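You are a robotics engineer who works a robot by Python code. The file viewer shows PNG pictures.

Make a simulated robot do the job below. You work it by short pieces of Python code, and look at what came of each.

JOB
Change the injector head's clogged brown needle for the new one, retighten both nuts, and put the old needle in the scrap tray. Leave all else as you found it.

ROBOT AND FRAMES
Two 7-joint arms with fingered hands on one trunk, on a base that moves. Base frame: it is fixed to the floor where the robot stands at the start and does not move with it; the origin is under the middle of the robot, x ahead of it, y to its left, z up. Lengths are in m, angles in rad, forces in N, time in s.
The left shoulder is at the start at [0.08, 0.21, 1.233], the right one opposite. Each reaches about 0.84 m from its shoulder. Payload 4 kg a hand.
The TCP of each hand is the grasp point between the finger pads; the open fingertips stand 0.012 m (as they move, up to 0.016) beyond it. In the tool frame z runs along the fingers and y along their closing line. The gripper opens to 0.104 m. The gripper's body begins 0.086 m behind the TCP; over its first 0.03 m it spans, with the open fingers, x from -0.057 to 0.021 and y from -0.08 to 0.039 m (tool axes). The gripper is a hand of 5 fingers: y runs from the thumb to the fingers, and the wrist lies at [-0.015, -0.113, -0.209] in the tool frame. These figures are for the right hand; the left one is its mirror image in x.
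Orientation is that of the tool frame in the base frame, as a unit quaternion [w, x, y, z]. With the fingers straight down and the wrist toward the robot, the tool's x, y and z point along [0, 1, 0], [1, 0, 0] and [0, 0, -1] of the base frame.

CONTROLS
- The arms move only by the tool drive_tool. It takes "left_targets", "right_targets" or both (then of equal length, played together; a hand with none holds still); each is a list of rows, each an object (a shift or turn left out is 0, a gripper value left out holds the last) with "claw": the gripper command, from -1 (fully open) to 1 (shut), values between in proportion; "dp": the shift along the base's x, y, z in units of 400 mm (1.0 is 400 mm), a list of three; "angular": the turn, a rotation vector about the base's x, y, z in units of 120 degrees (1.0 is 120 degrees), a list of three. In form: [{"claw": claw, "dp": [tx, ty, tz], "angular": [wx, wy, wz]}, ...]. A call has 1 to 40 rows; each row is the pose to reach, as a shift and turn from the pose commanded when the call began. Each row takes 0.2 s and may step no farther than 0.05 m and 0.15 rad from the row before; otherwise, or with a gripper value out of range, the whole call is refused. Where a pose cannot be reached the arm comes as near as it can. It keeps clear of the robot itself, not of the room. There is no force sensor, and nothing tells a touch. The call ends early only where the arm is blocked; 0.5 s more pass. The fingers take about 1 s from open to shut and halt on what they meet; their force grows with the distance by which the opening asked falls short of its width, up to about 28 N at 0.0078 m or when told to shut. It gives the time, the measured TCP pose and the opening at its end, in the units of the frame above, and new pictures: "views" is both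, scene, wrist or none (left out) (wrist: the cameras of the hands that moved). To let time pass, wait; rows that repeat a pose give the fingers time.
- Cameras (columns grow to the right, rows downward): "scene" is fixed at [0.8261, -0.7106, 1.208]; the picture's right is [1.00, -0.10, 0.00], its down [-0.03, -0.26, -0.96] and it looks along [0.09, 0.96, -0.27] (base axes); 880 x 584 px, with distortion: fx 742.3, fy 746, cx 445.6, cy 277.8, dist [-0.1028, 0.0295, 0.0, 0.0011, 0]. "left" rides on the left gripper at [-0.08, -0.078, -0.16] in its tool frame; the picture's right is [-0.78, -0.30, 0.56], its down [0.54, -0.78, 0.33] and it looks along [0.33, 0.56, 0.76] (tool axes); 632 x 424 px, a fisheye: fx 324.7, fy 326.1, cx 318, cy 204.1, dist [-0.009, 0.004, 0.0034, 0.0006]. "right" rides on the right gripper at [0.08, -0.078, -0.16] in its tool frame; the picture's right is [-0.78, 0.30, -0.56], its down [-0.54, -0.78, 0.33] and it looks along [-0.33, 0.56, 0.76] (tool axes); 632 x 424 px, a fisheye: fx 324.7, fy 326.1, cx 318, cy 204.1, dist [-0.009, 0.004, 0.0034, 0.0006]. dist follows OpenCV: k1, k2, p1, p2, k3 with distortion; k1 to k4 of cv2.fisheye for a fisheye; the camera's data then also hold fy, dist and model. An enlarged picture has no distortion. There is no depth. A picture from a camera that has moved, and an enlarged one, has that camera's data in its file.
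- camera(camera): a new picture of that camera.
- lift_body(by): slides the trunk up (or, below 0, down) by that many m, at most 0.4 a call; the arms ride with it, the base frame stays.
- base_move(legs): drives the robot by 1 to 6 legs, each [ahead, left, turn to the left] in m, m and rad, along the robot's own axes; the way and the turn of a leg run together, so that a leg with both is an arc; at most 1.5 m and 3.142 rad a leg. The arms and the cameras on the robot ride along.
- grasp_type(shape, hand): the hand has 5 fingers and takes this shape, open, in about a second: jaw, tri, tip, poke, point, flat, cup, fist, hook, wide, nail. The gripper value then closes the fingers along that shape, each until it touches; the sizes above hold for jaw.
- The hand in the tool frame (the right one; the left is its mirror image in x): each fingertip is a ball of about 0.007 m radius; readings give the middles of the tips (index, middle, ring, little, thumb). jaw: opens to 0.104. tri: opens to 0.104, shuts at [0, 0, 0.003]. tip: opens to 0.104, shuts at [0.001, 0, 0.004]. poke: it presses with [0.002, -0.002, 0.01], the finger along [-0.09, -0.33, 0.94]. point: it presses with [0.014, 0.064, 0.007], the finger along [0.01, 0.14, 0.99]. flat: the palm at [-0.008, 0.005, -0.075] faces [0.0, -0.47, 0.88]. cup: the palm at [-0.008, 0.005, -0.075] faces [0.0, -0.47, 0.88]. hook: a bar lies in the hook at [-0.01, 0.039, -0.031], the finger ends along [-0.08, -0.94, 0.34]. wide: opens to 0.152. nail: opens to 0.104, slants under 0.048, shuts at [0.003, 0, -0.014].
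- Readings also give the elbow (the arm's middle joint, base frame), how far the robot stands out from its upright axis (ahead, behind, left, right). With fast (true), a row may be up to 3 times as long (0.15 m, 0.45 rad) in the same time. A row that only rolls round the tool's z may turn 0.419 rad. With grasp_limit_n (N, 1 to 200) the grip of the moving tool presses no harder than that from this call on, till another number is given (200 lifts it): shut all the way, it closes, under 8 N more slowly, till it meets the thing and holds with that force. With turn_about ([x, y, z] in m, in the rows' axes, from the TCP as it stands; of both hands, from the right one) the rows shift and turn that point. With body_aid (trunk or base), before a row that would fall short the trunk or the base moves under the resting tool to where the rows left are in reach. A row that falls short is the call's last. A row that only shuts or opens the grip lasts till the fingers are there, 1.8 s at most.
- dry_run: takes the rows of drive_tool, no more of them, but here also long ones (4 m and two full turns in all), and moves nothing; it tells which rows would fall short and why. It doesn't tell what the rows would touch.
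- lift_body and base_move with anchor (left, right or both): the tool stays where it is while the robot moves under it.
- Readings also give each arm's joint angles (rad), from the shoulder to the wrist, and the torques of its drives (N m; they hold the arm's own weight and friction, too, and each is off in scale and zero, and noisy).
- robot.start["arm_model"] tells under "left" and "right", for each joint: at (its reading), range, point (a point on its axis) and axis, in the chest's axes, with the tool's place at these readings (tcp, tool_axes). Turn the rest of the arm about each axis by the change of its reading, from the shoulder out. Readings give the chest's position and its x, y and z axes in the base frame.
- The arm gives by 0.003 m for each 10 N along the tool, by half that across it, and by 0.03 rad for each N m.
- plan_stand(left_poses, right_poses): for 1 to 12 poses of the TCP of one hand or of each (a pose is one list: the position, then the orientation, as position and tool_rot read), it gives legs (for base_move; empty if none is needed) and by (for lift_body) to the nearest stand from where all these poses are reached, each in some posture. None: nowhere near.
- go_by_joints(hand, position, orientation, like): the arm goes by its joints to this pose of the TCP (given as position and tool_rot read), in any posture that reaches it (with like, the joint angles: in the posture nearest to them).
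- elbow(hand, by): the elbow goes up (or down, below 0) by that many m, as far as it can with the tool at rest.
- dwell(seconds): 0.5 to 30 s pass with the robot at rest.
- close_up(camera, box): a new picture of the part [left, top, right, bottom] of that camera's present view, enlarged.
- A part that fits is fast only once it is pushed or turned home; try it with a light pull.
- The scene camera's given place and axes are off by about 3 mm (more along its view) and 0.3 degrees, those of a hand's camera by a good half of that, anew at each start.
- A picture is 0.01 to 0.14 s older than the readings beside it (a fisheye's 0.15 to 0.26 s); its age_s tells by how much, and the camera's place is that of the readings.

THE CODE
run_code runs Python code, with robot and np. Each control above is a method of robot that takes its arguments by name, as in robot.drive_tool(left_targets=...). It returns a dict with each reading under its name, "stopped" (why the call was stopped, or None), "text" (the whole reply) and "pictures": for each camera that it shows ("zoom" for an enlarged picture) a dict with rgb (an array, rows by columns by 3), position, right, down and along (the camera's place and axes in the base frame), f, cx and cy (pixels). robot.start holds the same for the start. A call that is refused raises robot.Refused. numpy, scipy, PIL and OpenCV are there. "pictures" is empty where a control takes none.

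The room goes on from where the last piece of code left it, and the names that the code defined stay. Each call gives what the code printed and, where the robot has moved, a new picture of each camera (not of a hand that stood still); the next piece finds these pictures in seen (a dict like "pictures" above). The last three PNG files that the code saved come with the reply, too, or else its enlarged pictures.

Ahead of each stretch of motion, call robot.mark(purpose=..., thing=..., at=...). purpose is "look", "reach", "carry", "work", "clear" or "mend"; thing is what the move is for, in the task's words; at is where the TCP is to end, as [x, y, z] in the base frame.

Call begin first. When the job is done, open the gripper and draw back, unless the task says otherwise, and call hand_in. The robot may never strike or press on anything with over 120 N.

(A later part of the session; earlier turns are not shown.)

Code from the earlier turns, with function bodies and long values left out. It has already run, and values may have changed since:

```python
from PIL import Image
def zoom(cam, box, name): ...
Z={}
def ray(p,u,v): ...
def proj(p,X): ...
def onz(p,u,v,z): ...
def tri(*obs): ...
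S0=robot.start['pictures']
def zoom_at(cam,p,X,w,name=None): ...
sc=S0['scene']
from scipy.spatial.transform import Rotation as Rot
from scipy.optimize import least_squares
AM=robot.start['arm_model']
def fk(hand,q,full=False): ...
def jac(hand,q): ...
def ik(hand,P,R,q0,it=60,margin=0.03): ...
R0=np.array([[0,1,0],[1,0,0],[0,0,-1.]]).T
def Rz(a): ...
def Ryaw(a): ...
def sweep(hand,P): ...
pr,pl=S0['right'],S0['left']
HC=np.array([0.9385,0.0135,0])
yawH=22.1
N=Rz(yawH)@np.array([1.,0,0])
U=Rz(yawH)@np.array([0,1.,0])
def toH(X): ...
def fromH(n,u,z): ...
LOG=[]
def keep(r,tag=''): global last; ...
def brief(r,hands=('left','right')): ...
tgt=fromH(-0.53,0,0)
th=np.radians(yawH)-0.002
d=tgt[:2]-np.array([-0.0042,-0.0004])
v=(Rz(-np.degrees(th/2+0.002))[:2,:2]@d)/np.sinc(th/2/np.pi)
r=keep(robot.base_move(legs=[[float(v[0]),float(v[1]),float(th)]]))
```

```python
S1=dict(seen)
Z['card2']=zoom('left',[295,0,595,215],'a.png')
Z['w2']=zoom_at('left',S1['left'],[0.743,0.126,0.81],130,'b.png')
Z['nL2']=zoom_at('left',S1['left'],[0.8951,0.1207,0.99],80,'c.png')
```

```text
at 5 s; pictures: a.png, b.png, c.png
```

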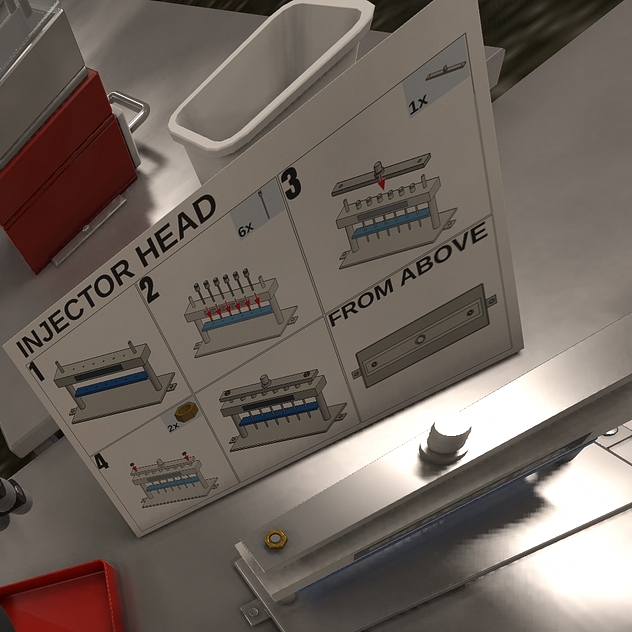

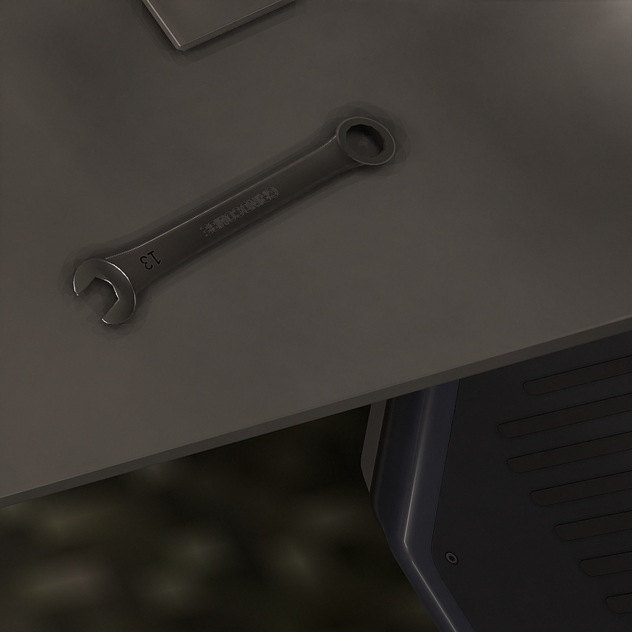

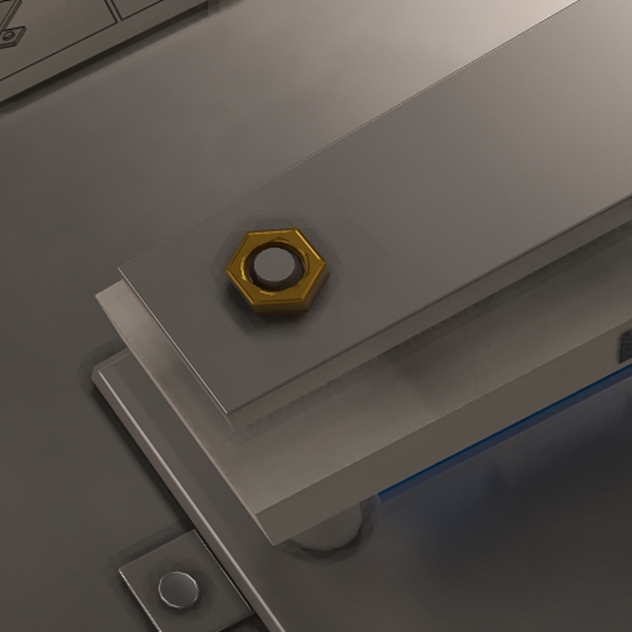

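```python
Z['nR2r']=zoom_at('right',S1['right'],[0.9818,-0.0928,0.99],80,'a.png')
Z['nL2r']=zoom_at('right',S1['right'],[0.8951,0.1207,0.99],70,'b.png')
Z['st2r']=zoom_at('right',S1['right'],[1.1378,-0.2583,0.93],90,'c.png')
```

```text
at 5 s; pictures: a.png, b.png, c.png
```

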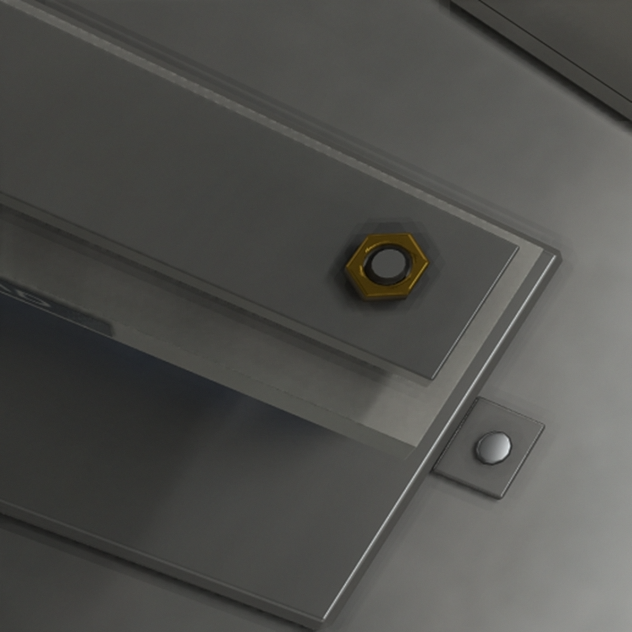

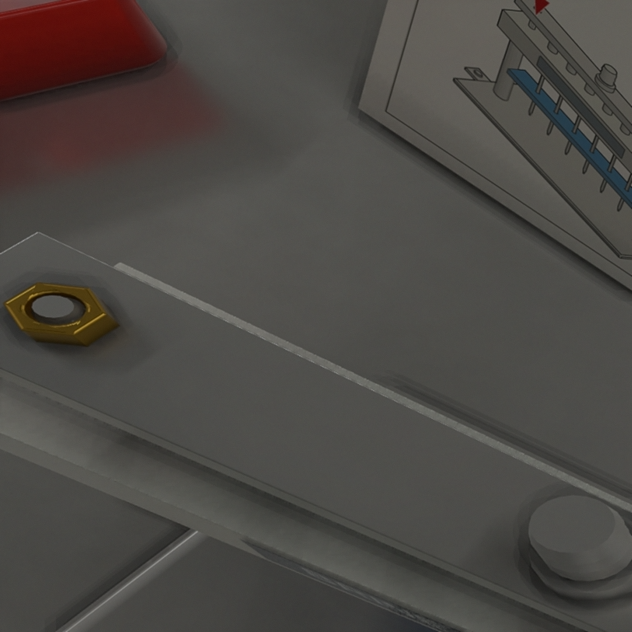

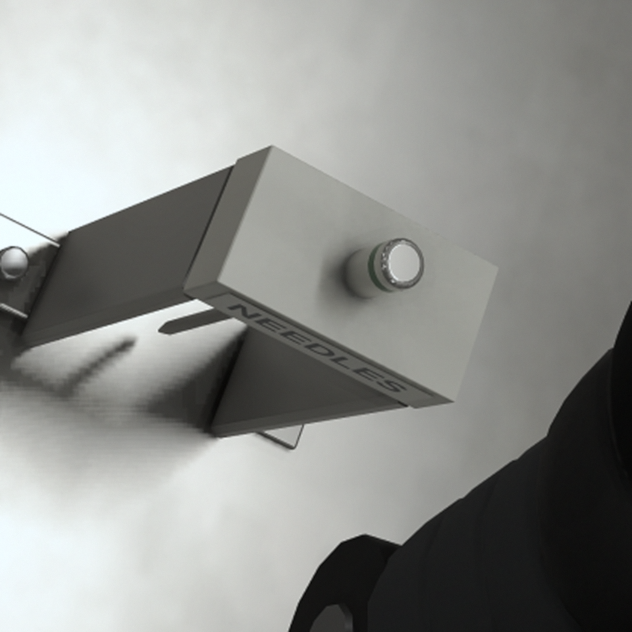

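```python
Z['nR2l']=zoom_at('left',S1['left'],[0.9818,-0.0928,0.99],60,'a.png')
Z['ring2l']=zoom_at('left',S1['left'],[0.7833,0.0611,0.812],40,'b.png')
Z['ring2s']=zoom_at('scene',S1['scene'],[0.7833,0.0611,0.812],60,'c.png')
```

```text
at 5 s; pictures: a.png, b.png, c.png
```

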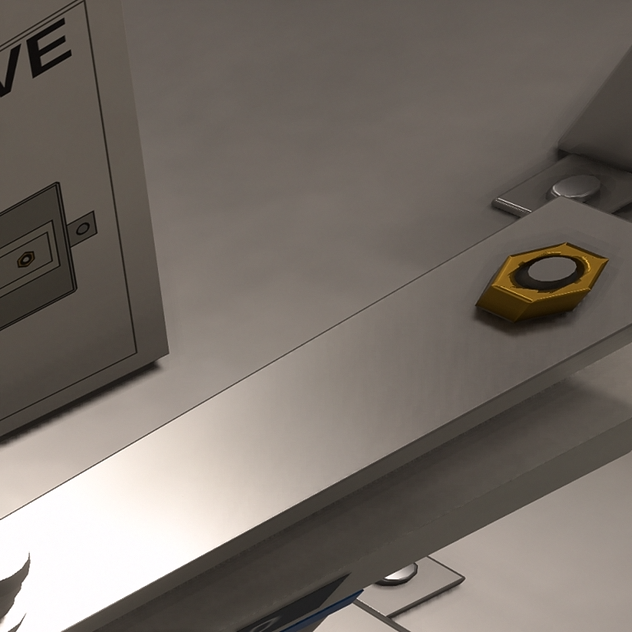

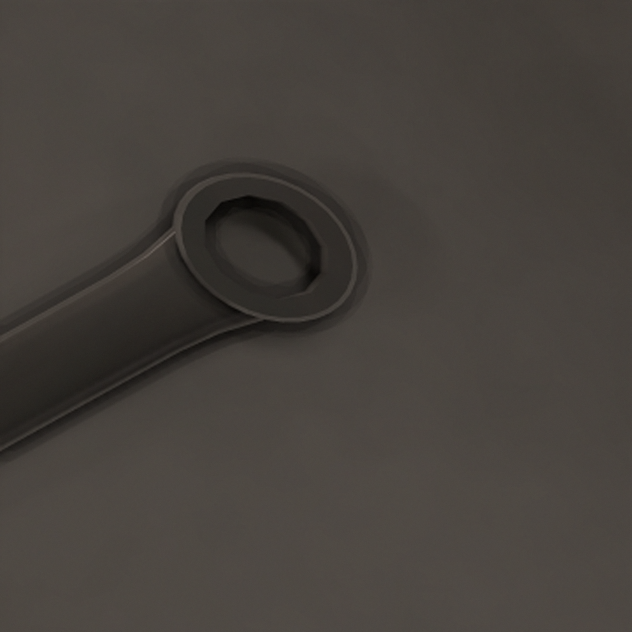

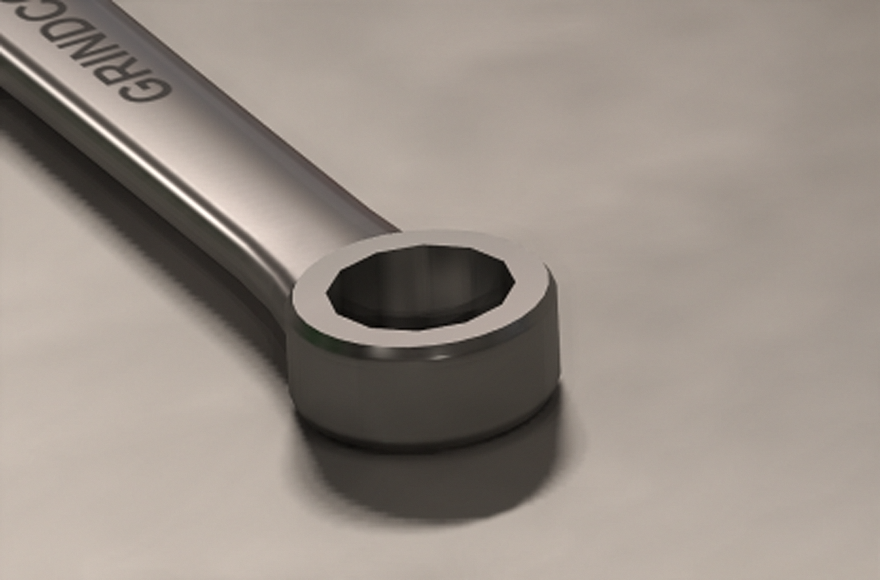

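```python
OBS=[]   # (point, cam, viewid, pic, u, v, sigma_px)
def add(cam,vid,p,d,s=1.2):
    for k,(u,v) in d.items(): OBS.append((k,cam,vid,{a:b for a,b in p.items() if a!='rgb'},u,v,s))
add('scene','s',Z['nR'],dict(sR=(453,77),barFR=(438,279),barBR=(772,211)),2)
add('scene','s',Z['nL'],dict(sL=(428,128),barFL=(202,175),blkFL=(102,477)),2)
add('scene','s',Z['b'],dict(blkFR=(574,497),blkBR=(746,456),barb=(348,77)))
add('scene','s',Z['c'],dict(boltR=(659,494),boltL=(164,85)),2)
add('scene','s',Z['ring2s'],dict(ring=(421,287)),2)
add('scene','s',Z['stand'],dict(new=(516,80),stFL=(329,113),stBL=(428,80),stBR=(696,209),stFR=(596,250)))
add('right','r1',Z['nR2r'],dict(sR=(388.5,263),barFR=(432,379),barBR=(518,248),blkFR=(417,448),boltR=(493,447)))
add('right','r1',Z['nL2r'],dict(sL=(53,306),barBL=(39,233),barb=(573,520)),1.5)
add('right','r1',Z['st2r'],dict(new=(404,263),stFL=(217,281),stBL=(273,146),stBR=(498,268),stFR=(454,402)),1.5)
add('left','l1',Z['nL2'],dict(sL=(274,264),barFL=(228,414),barBL=(118,269),blkFL=(256,514),blkBL=(96,295),boltL=(179,589)))
add('left','l1',Z['nR2l'],dict(sR=(552,269),barBR=(562,197)),2)
add('left','l1',Z['ring2l'],dict(ring=(264,247)),2)
add('right','r0',Z['r2'],dict(sR=(265,172),boltR=(186,443),blkFR=(268,292),barFR=(290,227),new=(517,311),stFL=(461,326),stBL=(459,290),stFR=(538,373),stBR=(533,336)),1.5)
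add('right','r0',Z['r1'],dict(sL=(383,173),ring=(356,400),boltL=(325,305),blkFL=(346,208)),1.2)
add('left','l0',Z['l1'],dict(sL=(122,86),ring=(422,344),boltL=(222,370),barFL=(124,129),blkFL=(160,187),blkBL=(109,178)),1.5)
def adj(p,m,w=None):
    # m: mount error in camera frame (t,rot); w: per-view error
    q=dict(p); R=np.array([p['right'],p['down'],p['along']]).T
    R=Rot.from_matrix(R).as_matrix()
    if w is not None: m=m+w
    q['position']=np.array(p['position'])+R@m[:3]
    R=R@Rot.from_rotvec(m[3:]).as_matrix()
    q['right'],q['down'],q['along']=R.T
    return q
CAL={c:np.zeros(6) for c in('scene','left','right')}; PT={}; VW={}
def BA(verbose=True,vs=(0.0004,0.0015)):
    names=sorted({o[0] for o in OBS if sum(1 for x in OBS if x[0]==o[0])>1})
    obs=[o for o in OBS if o[0] in names]
    vids=sorted({o[2] for o in obs if o[1]!='scene'})
    cams=['scene','left','right']
    X0=[PT[n] if n in PT else tri(*[(o[3],o[4],o[5]) for o in obs if o[0]==n])[0] for n in names]
    x0=np.r_[np.concatenate([CAL[c] for c in cams]),np.concatenate([VW.get(v,np.zeros(6)) for v in vids]),np.concatenate(X0)]
    nv=len(vids)
    pri=np.r_[[.003,.003,.005,.005,.005,.005],[.0017]*3,[.003]*3,[.0017]*3,[.003]*3,np.tile([vs[0]]*3+[vs[1]]*3,nv)]
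    groups={}
    for o in obs: groups.setdefault((o[1],o[2],o[3]['f'],o[3]['cx']),[]).append(o)
    def res(x,det=False):
        out=[];lab=[]
        P=x[18+6*nv:].reshape(-1,3)
        for (c,v,_,_),os_ in groups.items():
            m=x[6*cams.index(c):][:6]
            w=None if c=='scene' else x[18+6*vids.index(v):][:6]
            q=adj(os_[0][3],m,w)
            uv=np.atleast_2d(proj(q,P[[names.index(o[0]) for o in os_]]))
            for o,a in zip(os_,uv):
                out+=[(a[0]-o[4])/o[6],(a[1]-o[5])/o[6]]; lab.append((o[0],v))
        if det: return lab,np.array(out).reshape(-1,2)
        return np.r_[out,x[:len(pri)]/pri]
    s=least_squares(res,x0,x_scale=1e-3,loss='soft_l1',f_scale=2)
    x=s.x
    for i,c in enumerate(cams): CAL[c]=x[6*i:6*i+6]
    for i,v in enumerate(vids): VW[v]=x[18+6*i:][:6]
    for i,n in enumerate(names): PT[n]=x[18+6*nv+3*i:][:3]
    if verbose:
        print('cost',s.cost,len(obs))
        for c in cams: print(c,CAL[c]*1000)
        for v in vids: print(v,VW[v]*1000)
        for l,e in zip(*res(x,True)):
            if np.abs(e).max()>1.8: print('big',l,e)
        for n in names: print(n,PT[n],toH(PT[n]))
BA()
```

```text
cost 14.74992642801577 57
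scene [ 2.6283  2.7524 -3.2568 -0.9114  7.1217  2.1306]
left [-0.9391  0.6094 -0.202   0.6375  1.5472  0.6487]
right [ 0.1277 -0.5829  0.0555  0.7515  0.0656  0.9295]
l0 [ 0.129  -0.0667 -0.0268  0.6401  0.6255  0.7426]
l1 [-0.182   0.1004  0.0157 -0.4733 -0.2385 -0.5696]
r0 [ 0.0265 -0.1118 -0.057   0.8451 -0.6298  0.4422]
r1 [-0.0194  0.0793  0.0601 -0.6412  0.6473 -0.2083]
big ('blkFL', 'r0') [-0.3751  2.5929]
barBL [0.9099 0.1458 0.9798] [0.0233 0.1333 0.9798]
barBR [ 1.013  -0.1037  0.98  ] [ 0.0249 -0.1366  0.98  ]
barFL [0.8809 0.1335 0.9803] [-0.0082  0.1329  0.9803]
barFR [ 0.984  -0.1156  0.98  ] [-0.0064 -0.1367  0.98  ]
barb [0.9473 0.016  1.0107] [ 0.0091 -0.001   1.0107]
blkBL [0.9168 0.1539 0.9476] [0.0327 0.1383 0.9476]
blkFL [0.8704 0.1348 0.9484] [-0.0174  0.138   0.9484]
blkFR [ 0.9775 -0.1244  0.9482] [-0.0157 -0.1424  0.9482]
boltL [0.8851 0.165  0.8042] [0.0075 0.1605 0.8042]
boltR [ 1.0089 -0.1346  0.805 ] [ 0.0095 -0.1637  0.805 ]
new [ 1.1474 -0.2599  0.9532] [ 0.0907 -0.3319  0.9532]
ring [0.7894 0.0621 0.8071] [-0.1199  0.1011  0.8071]
sL [0.9029 0.1216 0.9877] [0.0077 0.1135 0.9877]
sR [ 0.9909 -0.0914  0.9876] [ 0.0091 -0.1169  0.9876]
stBL [ 1.1508 -0.2215  0.9332] [ 0.1083 -0.2976  0.9332]
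stBR [ 1.1772 -0.2854  0.933 ] [ 0.1087 -0.3668  0.933 ]
stFL [ 1.1178 -0.2346  0.933 ] [ 0.0728 -0.2974  0.933 ]
stFR [ 1.1444 -0.299   0.9329] [ 0.0732 -0.367   0.9329]
at 5 s; pictures: none, as the robot has not moved
```

```python
HC=(PT['sL']+PT['sR'])/2; HC[2]=0
d=PT['sL']-PT['sR']; yawH=np.degrees(np.arctan2(-d[0],d[1]))
N=Rz(yawH)@np.array([1.,0,0]); U=Rz(yawH)@np.array([0,1.,0])
print(HC,yawH)
def C(p,cam,v=None): return adj(p,CAL[cam],VW.get(v))
ps=C(Z['ring2s'],'scene'); zr=PT['ring'][2]; rc=PT['ring']
pts=[(326,292),(340,270),(379,251),(425,244),(474,246),(507,260),(516,283),(503,306),(462,324),(414,331),(366,327),(334,314)]
P=np.array([onz(ps,u,v,zr) for u,v in pts]); c=P.mean(0)
print('12gon centre',c,'r',np.linalg.norm(P-c,axis=1)*1000)
print('ang mod30',np.degrees(np.arctan2(*(P-c)[:,[1,0]].T))%30)
print('outer',[np.linalg.norm(onz(ps,u,v,zr-0.001)-c) for u,v in [(287,305),(558,285)]])
for z in (0.797,0.798,0.799): print(z,np.linalg.norm((onz(ps,410,453,z)-c)[:2]))
pw=C(Z['w2'],'left','l1'); pz=C(Z['wrench'],'scene')
print('open notch',tri((pw,96,277),(pz,299,148)),' jaw tips',tri((pw,77,295),(pz,258,132)),tri((pw,102,320),(pz,193,163)))
for nm,uv in dict(e1=(160,233),e2=(172,265),e3=(300,158),e4=(318,184),m1=(232,194),m2=(247,223),ringc=(365,141),oc=(104,292)).items(): print(nm,onz(pw,*uv,0.8035))
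def hexang(p,pts,z):
    P=np.array([onz(p,u,v,z) for u,v in pts]); c=P.mean(0)
    a=np.arctan2(*(P-c)[:,[1,0]].T); m=np.degrees(np.angle(np.exp(6j*a).mean()))/6%60
    return c,np.linalg.norm(P-c,axis=1).mean(),m,(np.degrees(a)-m+30)%60-30
print('L',hexang(C(Z['nL2'],'left','l1'),[(226,269),(249,232),(298,229),(327,263),(304,302),(253,305)],0.9866))
print('R',hexang(C(Z['nR2r'],'right','r1'),[(345,268),(367,235),(409,233),(429,262),(406,295),(363,297)],0.9866))
print('Rs',hexang(C(Z['nR'],'scene'),[(366,75),(444,59),(532,74),(544,107),(466,124),(375,108)],0.9866))
print('Ls',hexang(C(Z['nL'],'scene'),[(364,127),(431,117),(495,127),(494,147),(427,157),(362,147)],0.9866))
```

```text
[0.9469 0.0151 0.    ] 22.44481372558447
12gon centre [0.7894 0.0621 0.8071] r [7.4801 7.4476 7.4533 7.402  7.7848 7.8238 7.5655 7.6842 7.4519 7.387  7.5232 7.7289]
ang mod30 [ 0.3458  0.989  28.1711 29.0406 28.5796  0.2676 29.3616 29.5479 27.6844 27.7748 27.0477 29.9025]
outer [np.float64(0.010651103056967507), np.float64(0.010948809101247157)]
0.797 0.008532056154434736
0.798 0.01039181971784268
0.799 0.012257804169017334
open notch (array([0.7206, 0.1938, 0.804 ]), [0.0, 0.0])  jaw tips (array([0.7111, 0.205 , 0.803 ]), [0.0, 0.0]) (array([0.6996, 0.1949, 0.8011]), [0.0007, 0.0007])
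e1 [0.7437 0.1588 0.8035]
e2 [0.7292 0.1563 0.8035]
e3 [0.7811 0.0896 0.8035]
e4 [0.7695 0.0853 0.8035]
m1 [0.7636 0.1222 0.8035]
m2 [0.7506 0.1188 0.8035]
ringc [0.7892 0.0619 0.8035]
oc [0.7138 0.1912 0.8035]
L (array([0.903 , 0.1213, 0.9866]), np.float64(0.007424792826247035), np.float64(22.123645780484647), array([-0.698 , -0.7208,  0.5064,  0.6217, -0.1427,  0.4328]))
R (array([ 0.9907, -0.0914,  0.9866]), np.float64(0.00747531297685276), np.float64(22.730313371411608), array([ 1.7952, -0.0859, -0.2339,  1.2991, -0.9241, -1.8489]))
Rs (array([ 0.9908, -0.0919,  0.9866]), np.float64(0.0076585426471928175), np.float64(23.64023277675425), array([-0.5326, -1.4536,  1.8915, -0.248 , -1.0197,  1.3716]))
Ls (array([0.903 , 0.1222, 0.9866]), np.float64(0.007750661874790094), np.float64(23.761241178899695), array([-0.6743, -0.4894,  1.1103, -0.9926, -0.2465,  1.2963]))
at 5 s; pictures: none, as the robot has not moved
```

```python
def q2R(q): return Rot.from_quat([q[1],q[2],q[3],q[0]]).as_matrix()
def R2q(R): x=Rot.from_matrix(R).as_quat(); return [float(x[3]),float(x[0]),float(x[1]),float(x[2])]
def meas(h,r=None):
    r=r or last; return np.array(r[h+'_position']),q2R(r[h+'_tool_rot'])
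def yawof(R): return np.degrees(np.arctan2(R[1,1],R[0,1]))
CMD={h:[*meas(h),-1.0] for h in('left','right')}
def claw(g): return float(np.clip(1-g/0.052,-1,1))
def seg(a,b,vp=0.04,va=0.13,n=None,ease=True):
    # a,b=(P,R,claw) -> list of poses
    rv=Rot.from_matrix(b[1]@a[1].T).as_rotvec()
    k=1.4 if ease else 1
    if n is None: n=max(1,int(np.ceil(max(np.linalg.norm(b[0]-a[0])/vp,np.linalg.norm(rv)/va)*k-1e-6)))
    out=[]
    for i in range(1,n+1):
        t=i/n; s=(0.3*t+0.7*(3*t*t-2*t**3)) if ease else t
        out.append((a[0]+(b[0]-a[0])*s,Rot.from_rotvec(rv*s).as_matrix()@a[1],a[2]+(b[2]-a[2])*s))
    return out
def spline(ws,vp=0.04,va=0.13,rnd=0.35):
    # flowing path through way poses, corners rounded
    D=[ws[0]]
    for a,b in zip(ws[:-1],ws[1:]): D+=seg(a,b,vp/20,va/20,ease=False)
    P=np.array([d[0] for d in D]); G=np.array([d[2] for d in D]); Q=Rot.from_matrix([d[1] for d in D]).as_quat()
    for i in range(1,len(Q)):
        if Q[i]@Q[i-1]<0: Q[i]*=-1
    A=np.c_[P,Q,G]; w=max(1,int(rnd*80)); w+=1-w%2
    A=np.r_[np.repeat(A[:1],w,0),A,np.repeat(A[-1:],w,0)]
    A=np.stack([np.convolve(A[:,j],np.ones(w)/w,'valid') for j in range(8)],1)
    n=int(np.ceil(len(A)/20)); idx=np.round(np.linspace(0,len(A)-1,n+1)).astype(int)[1:]
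    return [(A[i,:3],Rot.from_quat(A[i,3:7]).as_matrix(),float(A[i,7])) for i in idx]
def rows(h,path):
    P0,R0_,_=CMD[h]
    return [dict(claw=float(np.clip(g,-1,1)),dp=[float(x) for x in (P-P0)/0.4],angular=[float(x) for x in Rot.from_matrix(R@R0_.T).as_rotvec()/np.radians(120)]) for P,R,g in path]
def run(paths,views='none',tag='',quiet=False,**kw):
    n=max(len(p) for p in paths.values())
    paths={h:list(p)+[p[-1]]*(n-len(p)) for h,p in paths.items()}
    a={h+'_targets':rows(h,p) for h,p in paths.items()}
    if views!='none': a['views']=views
    r=keep(robot.drive_tool(**a,**kw),tag)
    for h,p in paths.items():
        CMD[h]=list(p[-1])
    if r['stopped']: print('STOPPED',r['stopped'],r['text'])
    if not quiet:
        for h in paths: stat(h)
    return r
def stat(h,r=None):
    r=r or last; P,R=meas(h,r)
    print('t%.1f'%r['time'],h,'H',toH(P),'yawH %.1f'%(yawof(R)-yawH),'err mm',np.round((P-CMD[h][0])*1000,1),'deg',np.round(np.degrees(Rot.from_matrix(R@CMD[h][1].T).as_rotvec()),2),'gap',r[h+'_finger_gap'])
def dry(paths):
    r=robot.dry_run(**{h+'_targets':rows(h,p) for h,p in paths.items()}); print(r['text']); return r
ZT=0.798
WY=29.0; wdir=Rz(WY)@np.array([0,1.,0])
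GW=PT['ring']+0.105*wdir; GW[2]=ZT
Rw=Ryaw(WY)
tgt=GW+np.array([0,0,0.04])+Rw@np.array([0.002,0,0])
path=spline([tuple(CMD['left']),(tgt+[0,0,0.06],Rw,claw(0.03)),(tgt,Rw,claw(0.024))])
print(len(path)); dry({'left':path})
```

```text
11
every row is in reach
left fingertips at the last pose, as now bent (base frame): [[0.788, 0.177, 0.836], [0.781, 0.193, 0.835], [0.773, 0.208, 0.839], [0.763, 0.22, 0.858], [0.683, 0.126, 0.837]]
at 5 s; pictures: scene
```

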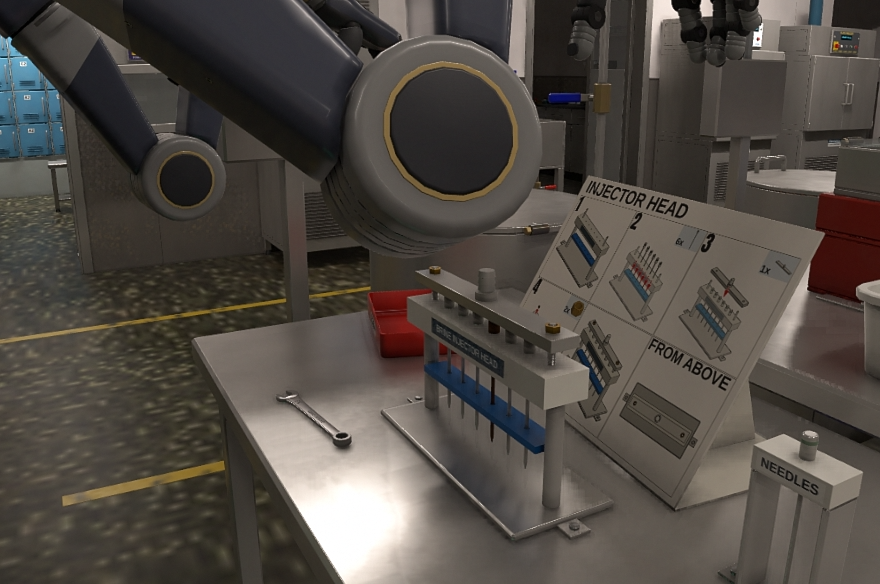

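```python
robot.mark(purpose='reach',thing='wrench',at=[float(x) for x in GW])
r=keep(robot.grasp_type(shape='nail',hand='left')); print(r['left_fingertips'])
r=run({'left':path},views='both')
print(r['left_fingertips'],r['left_joint angles'],r['left_joint torques'],r['left_elbow'],r['chest position'])
S2=r['pictures']
Z['g1s']=zoom_at('scene',S2['scene'],GW+[0,0,0.03],170,'a.png')
Z['g1l']=zoom_at('left',S2['left'],GW+[0,0,0.015],170,'b.png')
```

```text
[[-0.0012, 0.0572, 0.003], [0.0097, -0.0029, -0.045], [0.0251, -0.0078, -0.0529], [0.0363, -0.0093, -0.0567], [0.0005, -0.0591, 0.0015]]
t9.7 left H [-0.1429  0.209   0.8379] yawH 6.6 err mm [-2.5 -2.  -0.1] deg [0.   0.   0.07] gap 0.0243
[[-0.0017, 0.0208, -0.0134], [0.0088, -0.0036, -0.0466], [0.025, -0.0069, -0.0553], [0.0365, -0.0084, -0.0615], [-0.002, -0.0202, -0.0155]] [0.063, -0.297, -0.035, 1.763, -0.093, -0.824, 0.14] [-0.52, 2.17, 0.44, 5.53, 0.03, 0.76, -0.07] [0.3489, -0.0058, 1.0608] [0.4515, -0.1854, 1.3412]
at 10 s; pictures: scene, left, a.png, b.png
```

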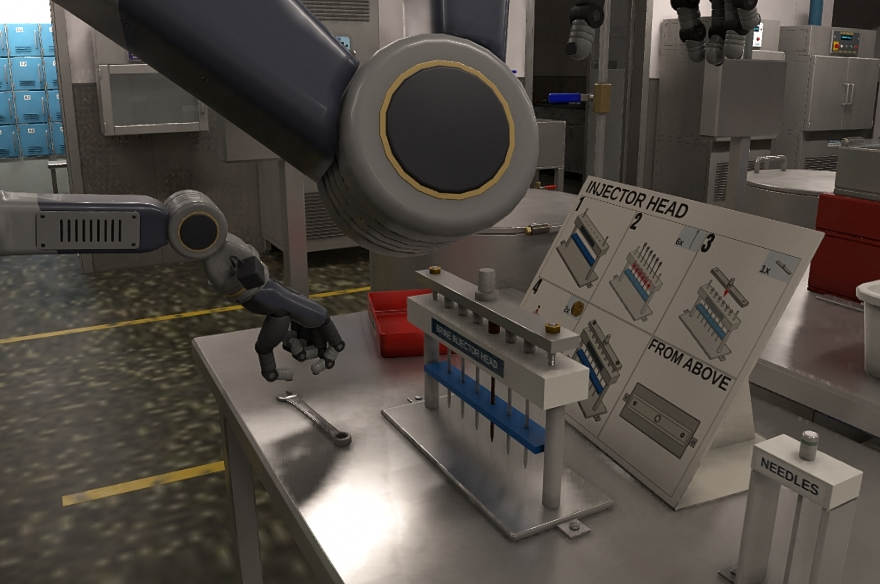

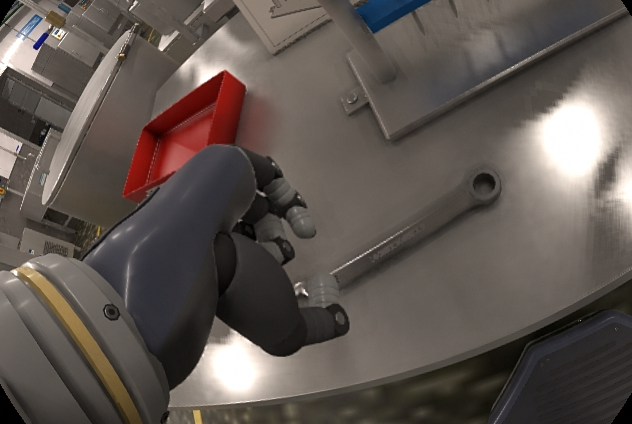

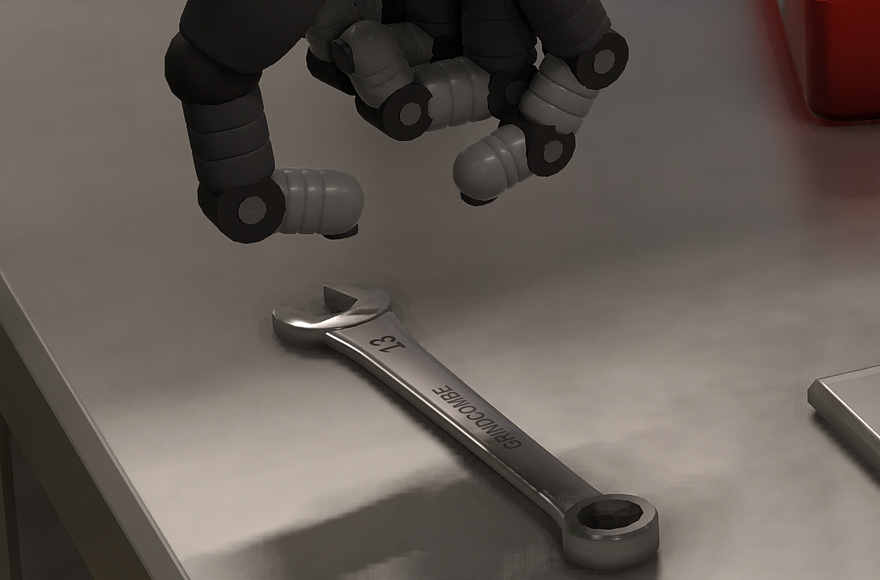

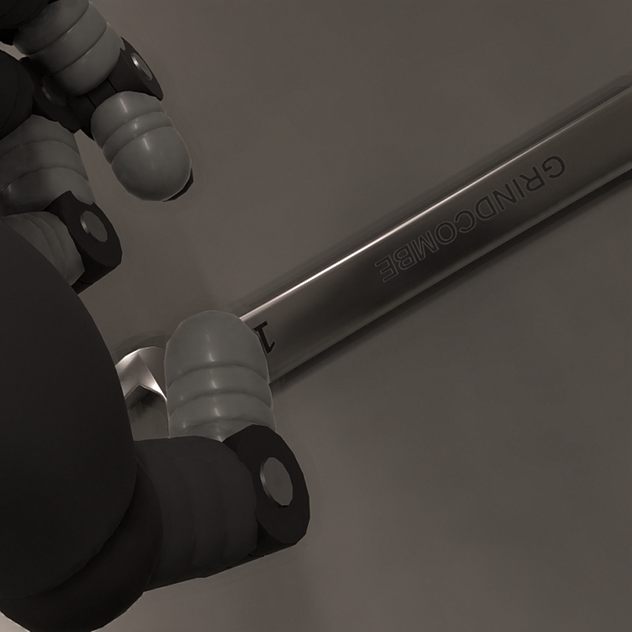

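```python
from PIL import ImageDraw
def tips(h,r=None):
    r=r or last; P,R=meas(h,r); return P+np.array(r[h+'_fingertips'])@R.T
def overlay(p,cam,name,pts=(),balls=(),lines=(),v=None,gain=1.0):
    q=C(p,cam,v); im=Image.fromarray(np.clip(p['rgb']*gain,0,255).astype('uint8')); d=ImageDraw.Draw(im)
    for X in pts:
        u,w=proj(q,X); d.line([u-5,w,u+5,w],fill=(0,255,0)); d.line([u,w-5,u,w+5],fill=(0,255,0))
    for X,rad in balls:
        u,w=proj(q,X); dd=X-q['position']; L=np.linalg.norm(dd); dd/=L
        a=np.cross(dd,[0,0,1.]); a/=np.linalg.norm(a); b=np.cross(dd,a)
        uv=proj(q,np.array([X+rad*(np.cos(t)*a+np.sin(t)*b) for t in np.linspace(0,2*np.pi,40)]))
        d.line([tuple(x) for x in uv],fill=(255,0,255))
    for Ls in lines:
        d.line([tuple(x) for x in proj(q,np.array(Ls))],fill=(0,255,255))
    im.save(name)
T=tips('left'); print(T[[0,4]])
wl=[[PT['ring']*[1,1,0]+[0,0,0.8035]+s*wdir for s in (0,0.16)]]
overlay(Z['g1s'],'scene','a.png',pts=[PT['ring'],GW+[0,0,0.0055]],balls=[(T[0],0.007),(T[4],0.007)],lines=wl,gain=1.3)
overlay(Z['g1l'],'left','b.png',pts=[PT['ring'],GW+[0,0,0.0055]],balls=[(T[0],0.007),(T[4],0.007)],lines=wl,gain=1.8)
Z['g1l2']=zoom_at('left',S2['left'],PT['ring'],60,'c.png')
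print(proj(C(Z['g1l2'],'left'),PT['ring']))
print(last['text'])
```

```text
[[0.754  0.1623 0.8513]
 [0.7183 0.1421 0.8534]]
[299.5065 319.0083]
time: 9.7
left_position: [0.735, 0.1537, 0.8379]
left_tool_rot: [0.0, 0.507, 0.862, 0.0]
left_finger_gap: 0.0243
left_shape: nail
left_fingertips: [[-0.0017, 0.0208, -0.0134], [0.0088, -0.0036, -0.0466], [0.025, -0.0069, -0.0553], [0.0365, -0.0084, -0.0615], [-0.002, -0.0202, -0.0155]]
left_joint angles: [0.063, -0.297, -0.035, 1.763, -0.093, -0.824, 0.14]
left_joint torques: [-0.52, 2.17, 0.44, 5.53, 0.03, 0.76, -0.07]
left_elbow: [0.3489, -0.0058, 1.0608]
right_position: [1.0267, -0.1803, 1.2261]
right_tool_rot: [-0.002, 0.563, 0.826, 0.0]
right_finger_gap: 0.1035
right_shape: jaw
right_fingertips: [[0.0062, 0.0579, 0.0026], [-0.0106, 0.0582, 0.0045], [-0.0281, 0.0593, 0.0009], [-0.0426, 0.057, -0.0188], [0.0001, -0.0591, 0.0021]]
right_joint angles: [0.354, 1.028, -0.41, 1.747, 0.396, -2.014, 0.291]
right_joint torques: [1.14, 14.58, 3.13, 1.08, 0.01, 0.69, -0.16]
right_elbow: [0.8516, -0.3549, 1.1694]
left joints allow a turn about the tool's z of: [4.014, -2.094]
trunk travel left (down, up): [-0.716, 0.124]
robot x, y, heading: [0.4526, -0.1841, 0.373]
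stands out: [0.614, 0.27, 0.278, 0.367]
chest position: [0.4515, -0.1854, 1.3412]
chest axes: [[0.9303, 0.3668, -0.002], [-0.3668, 0.9303, 0.0002], [0.0019, 0.0005, 1.0]]
at 10 s; pictures: a.png, b.png, c.png
```

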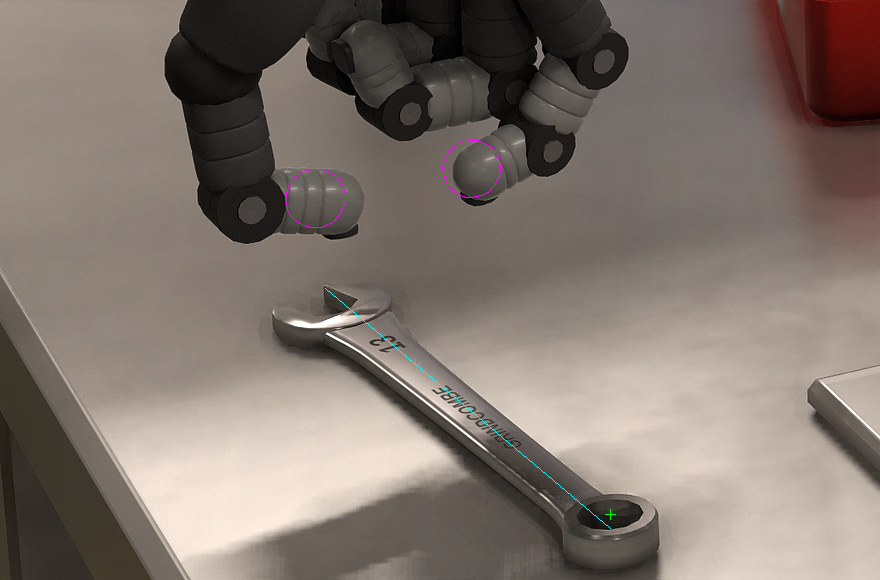

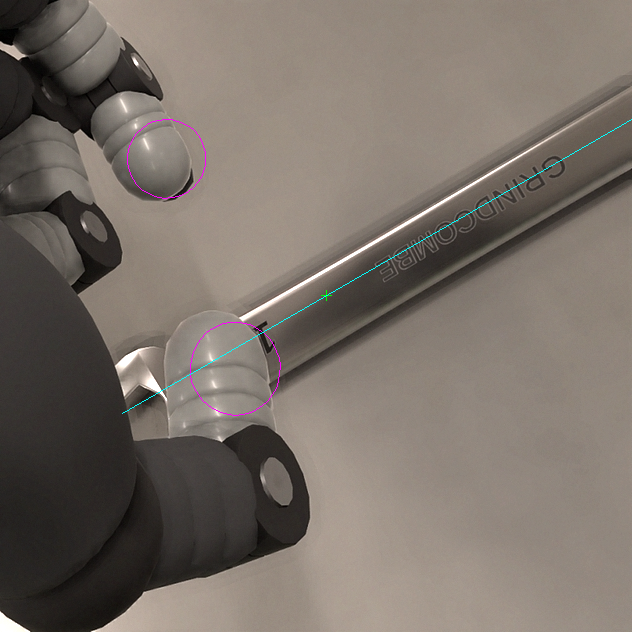

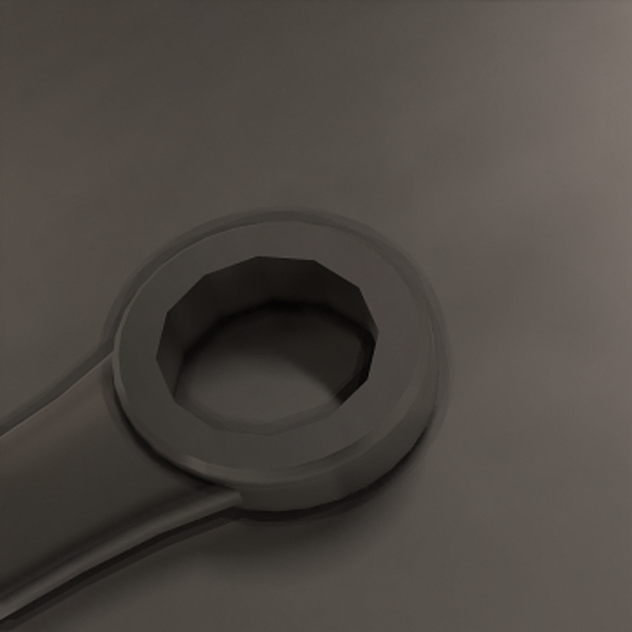

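```python
def camR(p): return np.array([p['right'],p['down'],p['along']]).T
for h,r_,p in [('left',robot.start,S0['left']),('left',LOG[1][1],S1['left']),('left',last,S2['left']),('right',robot.start,S0['right']),('right',LOG[1][1],S1['right'])]:
    P,R=meas(h,r_); print(h,R.T@(p['position']-P),(R.T@camR(p)).T.ravel())
Z['g1l3']=zoom_at('left',S2['left'],PT['boltL'],100,'a.png')
Z['g1l4']=zoom_at('left',S2['left'],(T[0]+T[4])/2,110,'b.png')
Z['g1s2']=zoom_at('scene',S2['scene'],(T[0]+T[4])/2,100,'c.png')
```

```text
left [-0.0792 -0.0773 -0.1601] [-0.7766 -0.2959  0.5563  0.5348 -0.7764  0.3336  0.3332  0.5564  0.7612]
left [-0.0819 -0.0785 -0.1601] [-0.776  -0.2968  0.5565  0.5357 -0.7759  0.3331  0.3329  0.5566  0.7611]
left [-0.0779 -0.0775 -0.1616] [-0.7763 -0.2988  0.5551  0.5364 -0.7758  0.3325  0.3313  0.5559  0.7624]
right [ 0.0784 -0.0784 -0.1607] [-0.7754  0.2981 -0.5567 -0.5358 -0.7772  0.3301 -0.3342  0.5544  0.7623]
right [ 0.0797 -0.0781 -0.1604] [-0.7757  0.2955 -0.5575 -0.5347 -0.777   0.3322 -0.335   0.5559  0.7607]
at 10 s; pictures: a.png, b.png, c.png
```

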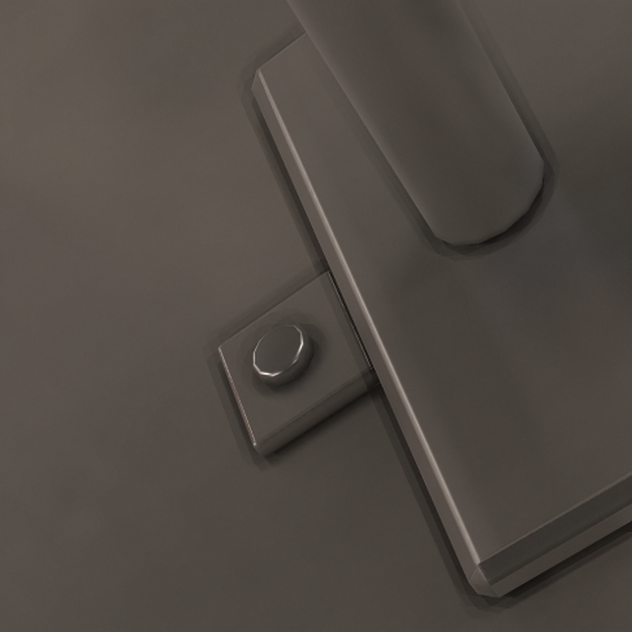

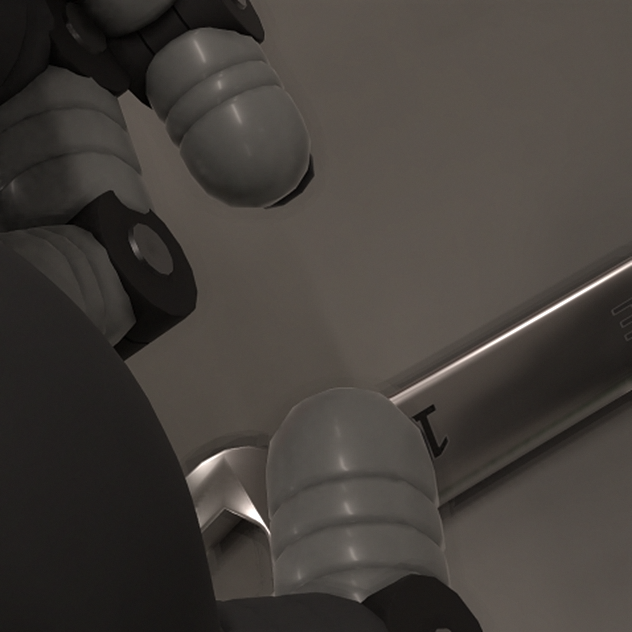

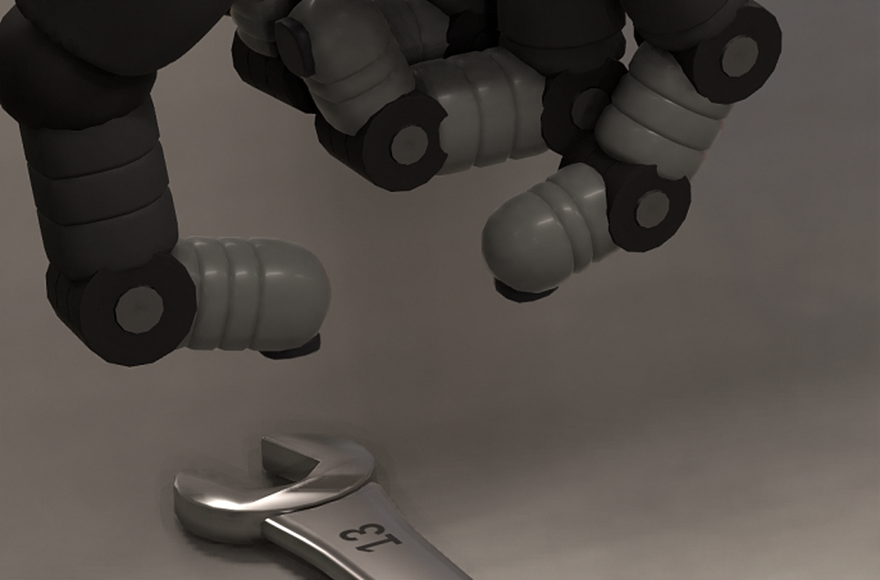

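```python
add('left','l2',Z['g1l2'],dict(ring=(268,345)),2)
add('left','l2',Z['g1l3'],dict(boltL=(279,350)),1.5)
add('left','l2',Z['g1l4'],dict(i2=(246,143),t2=(350,468),md2=(150,249),notch=(225,452)),2)
add('left','l2',Z['g1l'],dict(id2=(140,65),td2=(278,482)),1.5)
add('scene','s',Z['g1s2'],dict(i2=(530,243),t2=(276,294),md2=(408,145),id2=(652,209),td2=(139,309),notch=(320,461)),1.5)
add('left','l1',Z['w2'],dict(notch=(96,277)),1.5)
BA(vs=(0.001,0.0015))
Pm,Rm=meas('left')
print('tips read',T[[0,4]]); print('seen',PT['i2'],PT['t2'])
print('diff in tool',Rm.T@(PT['i2']-T[0]),Rm.T@(PT['t2']-T[4]))
q=C(S2['left'],'left','l2')
print('in cam frame -> tool', [Rm.T@(PT[k]-q['position'])+[-0.08,-0.078,-0.16] for k in('i2','t2')])
```

```text
cost 69.20580725875813 72
scene [ 1.2979  3.8164 -2.464   1.4118  6.6177  2.6369]
left [-0.2864  0.0837 -0.5581 -1.5296  1.3471  0.5165]
right [-0.4345 -0.5218 -0.5743  0.506  -1.3835  1.0017]
l0 [-0.0131 -0.3196 -0.2332  0.5538 -0.211   0.2411]
l1 [-1.1646  1.3117 -0.0152 -0.3367 -0.4091  0.0339]
l2 [ 1.0371 -0.812   0.0563 -0.5917  0.995  -0.1458]
r0 [ 0.2115 -0.4072 -0.2174  0.3554 -0.6742  0.5218]
r1 [-0.3654  0.2219  0.0202 -0.2275  0.3226 -0.2682]
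big ('blkFL', 'r0') [-0.3671  2.5315]
big ('notch', 'l2') [ 0.9668 25.7359]
barBL [0.9082 0.1462 0.9807] [0.0143 0.136  0.9807]
barBR [ 1.0113 -0.1028  0.9803] [ 0.0145 -0.1335  0.9803]
barFL [0.8792 0.1339 0.9812] [-0.0172  0.1357  0.9812]
barFR [ 0.9823 -0.1146  0.9802] [-0.0168 -0.1334  0.9802]
barb [0.9456 0.0166 1.0112] [-0.0006  0.0019  1.0112]
blkBL [0.915  0.1544 0.9484] [0.0237 0.1409 0.9484]
blkFL [0.8687 0.1352 0.9494] [-0.0264  0.1409  0.9494]
blkFR [ 0.9759 -0.1234  0.9485] [-0.0261 -0.139   0.9485]
boltL [0.8829 0.1656 0.806 ] [-0.0017  0.1635  0.806 ]
boltR [ 1.0071 -0.1335  0.8054] [-0.0011 -0.1603  0.8054]
i2 [0.7544 0.1633 0.8515] [-0.1213  0.2105  0.8515]
id2 [0.772  0.1664 0.8549] [-0.1039  0.2066  0.8549]
md2 [0.7383 0.1596 0.8689] [-0.1376  0.2132  0.8689]
new [ 1.1457 -0.2588  0.953 ] [ 0.0792 -0.329   0.953 ]
notch [0.7195 0.1945 0.8054] [-0.1417  0.2527  0.8054]
ring [0.7877 0.0625 0.8083] [-0.129   0.1046  0.8083]
sL [0.9012 0.122  0.9886] [-0.0014  0.1163  0.9886]
sR [ 0.9892 -0.0905  0.9879] [-0.0012 -0.1137  0.9879]
stBL [ 1.1491 -0.2204  0.9331] [ 0.0969 -0.2948  0.9331]
stBR [ 1.1755 -0.2842  0.9327] [ 0.097  -0.3639  0.9327]
stFL [ 1.1162 -0.2335  0.9329] [ 0.0615 -0.2944  0.9329]
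stFR [ 1.1427 -0.2978  0.9327] [ 0.0615 -0.3639  0.9327]
t2 [0.7203 0.1441 0.8532] [-0.1602  0.2057  0.8532]
td2 [0.7036 0.1278 0.8584] [-0.1818  0.1971  0.8584]
tips read [[0.754  0.1623 0.8513]
 [0.7183 0.1421 0.8534]]
seen [0.7544 0.1633 0.8515] [0.7203 0.1441 0.8532]
diff in tool [ 0.0006  0.0008 -0.0002] [0.0007 0.0027 0.0002]
in cam frame -> tool [array([-0.002 ,  0.0211, -0.0118]), array([-0.0022, -0.018 , -0.0135])]
at 10 s; pictures: none, as the robot has not moved
```

```python
OBS[:]=[o for o in OBS if not(o[0]=='notch' and o[2]=='l2')]
add('left','l2',Z['g1l4'],dict(notch=(228,511)),2)
BA(False,vs=(0.001,0.0015))
def reframe():
    global HC,yawH,N,U
    HC=(PT['sL']+PT['sR'])/2; HC[2]=0
    d=PT['sL']-PT['sR']; yawH=np.degrees(np.arctan2(-d[0],d[1]))
    N=Rz(yawH)@np.array([1.,0,0]); U=Rz(yawH)@np.array([0,1.,0])
reframe(); print(HC,yawH,PT['ring'],PT['i2'],PT['t2'])
mid=(PT['i2']+PT['t2'])/2; lat=Rz(WY)@np.array([1.,0,0])
e=(PT['ring']-mid)@lat; print('lateral',e,'along',(mid-PT['ring'])@wdir)
def cur(h): return tuple(CMD[h])
def rel(h,dp=(0,0,0),yaw=0,g=None,base=None):
    P,R,c=base or CMD[h]
    return (P+np.array(dp,float),Rz(yaw)@R,c if g is None else g)
a=rel('left',e*lat+[0,0,-0.0435])
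path=seg(cur('left'),a,n=5)
path+=[(a[0],a[1],1.0)]
r=run({'left':path},views='both',grasp_limit_n=5)
print(r['left_fingertips'],r['left_joint torques'])
S3=r['pictures']
Z['g2s']=zoom_at('scene',S3['scene'],GW+[0,0,0.008],110,'a.png')
Z['g2l']=zoom_at('left',S3['left'],GW+[0,0,0.008],110,'b.png')
```

```text
[0.945  0.0156 0.    ] 22.488907277941266 [0.7874 0.0625 0.8086] [0.7542 0.1629 0.8519] [0.7202 0.1438 0.8535]
lateral -0.0001304345025172858 along 0.10378327158664787
t12.4 left H [-0.1412  0.2081  0.796 ] yawH 6.6 err mm [-2.5 -1.7  1.5] deg [0.   0.   0.07] gap 0.0082
[[-0.003, 0.0109, -0.0132], [0.0081, -0.0032, -0.0504], [0.0251, -0.0075, -0.0589], [0.0356, -0.0086, -0.0656], [-0.0027, -0.0138, -0.0149]] [-0.58, 2.25, 0.18, 5.28, -0.04, 0.61, -0.05]
at 12 s; pictures: scene, left, a.png, b.png
```

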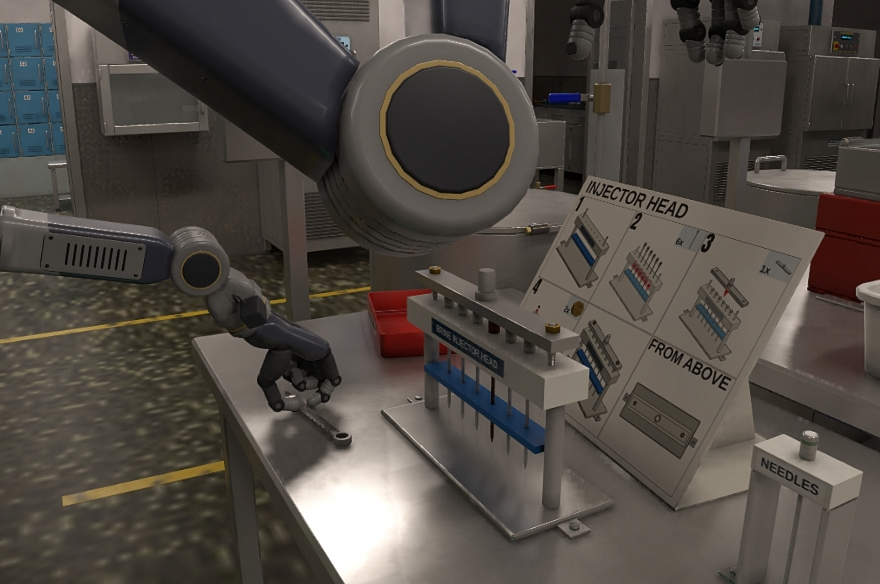

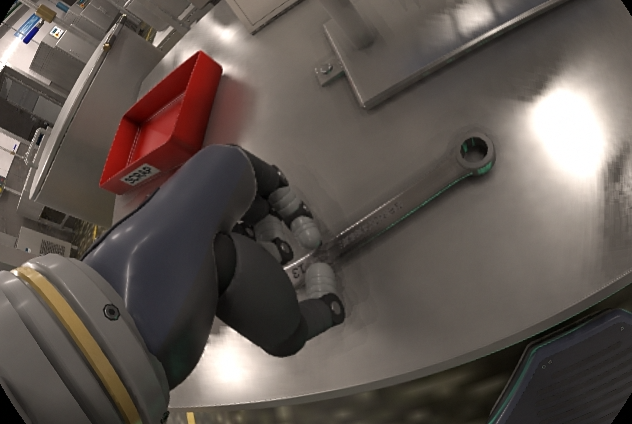

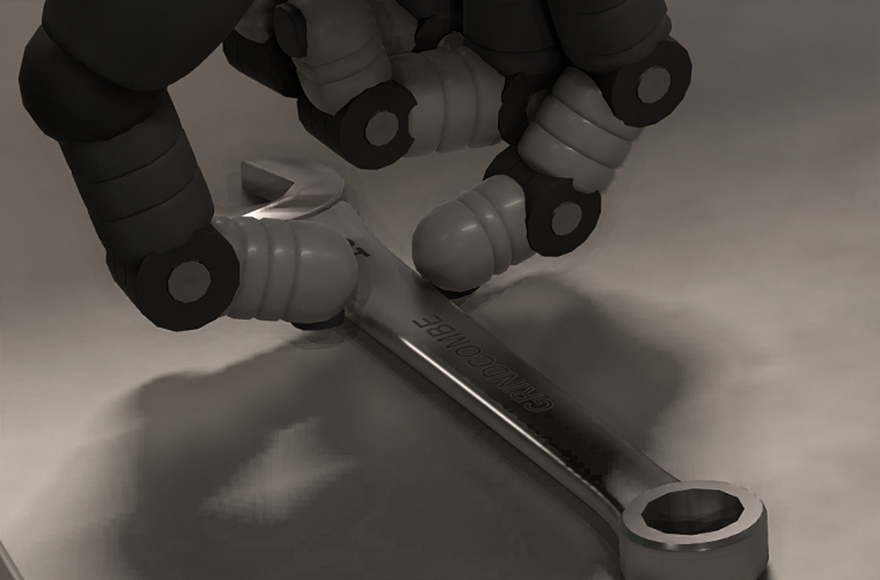

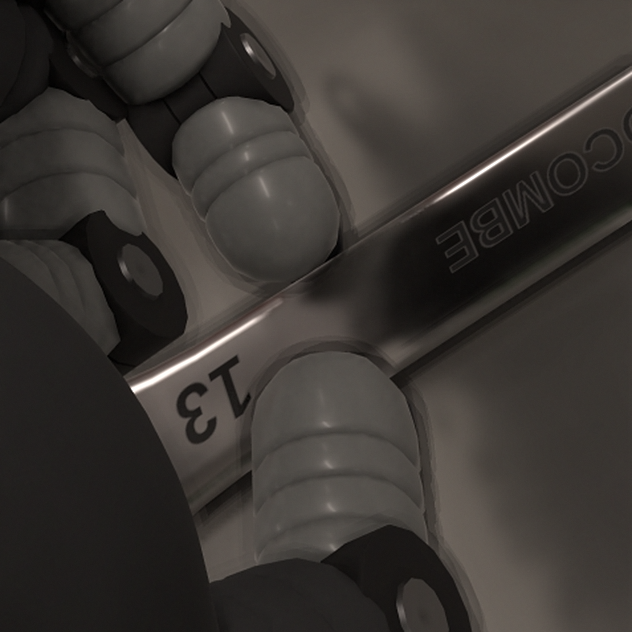

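```python
WPICK=cur('left')
robot.mark(purpose='carry',thing='wrench',at=[float(x) for x in GW+[0,0,0.05]])
path=[cur('left')]*2+[rel('left',[0,0,z]) for z in (0.004,0.012,0.02,0.032,0.045)]
r=run({'left':path},views='both',grasp_limit_n=200)
print(r['left_fingertips'],r['left_joint torques'])
S4=r['pictures']
Z['g3s']=zoom_at('scene',S4['scene'],GW+[0,0,0.05]-0.025*wdir,130,'a.png')
Z['g3l']=zoom_at('left',S4['left'],GW+[0,0,0.053],110,'b.png')
```

```text
t14.3 left H [-0.1424  0.2084  0.8412] yawH 6.6 err mm [-3.7 -1.9  1.7] deg [0.   0.   0.07] gap 0.0
[[-0.0075, -0.0067, -0.0251], [0.0086, -0.0025, -0.0576], [0.0249, -0.0043, -0.0654], [0.0371, -0.0055, -0.0713], [-0.0032, -0.0083, -0.0142]] [-0.63, 2.7, 0.27, 5.22, 0.02, 0.82, -0.07]
at 15 s; pictures: scene, left, a.png, b.png
```

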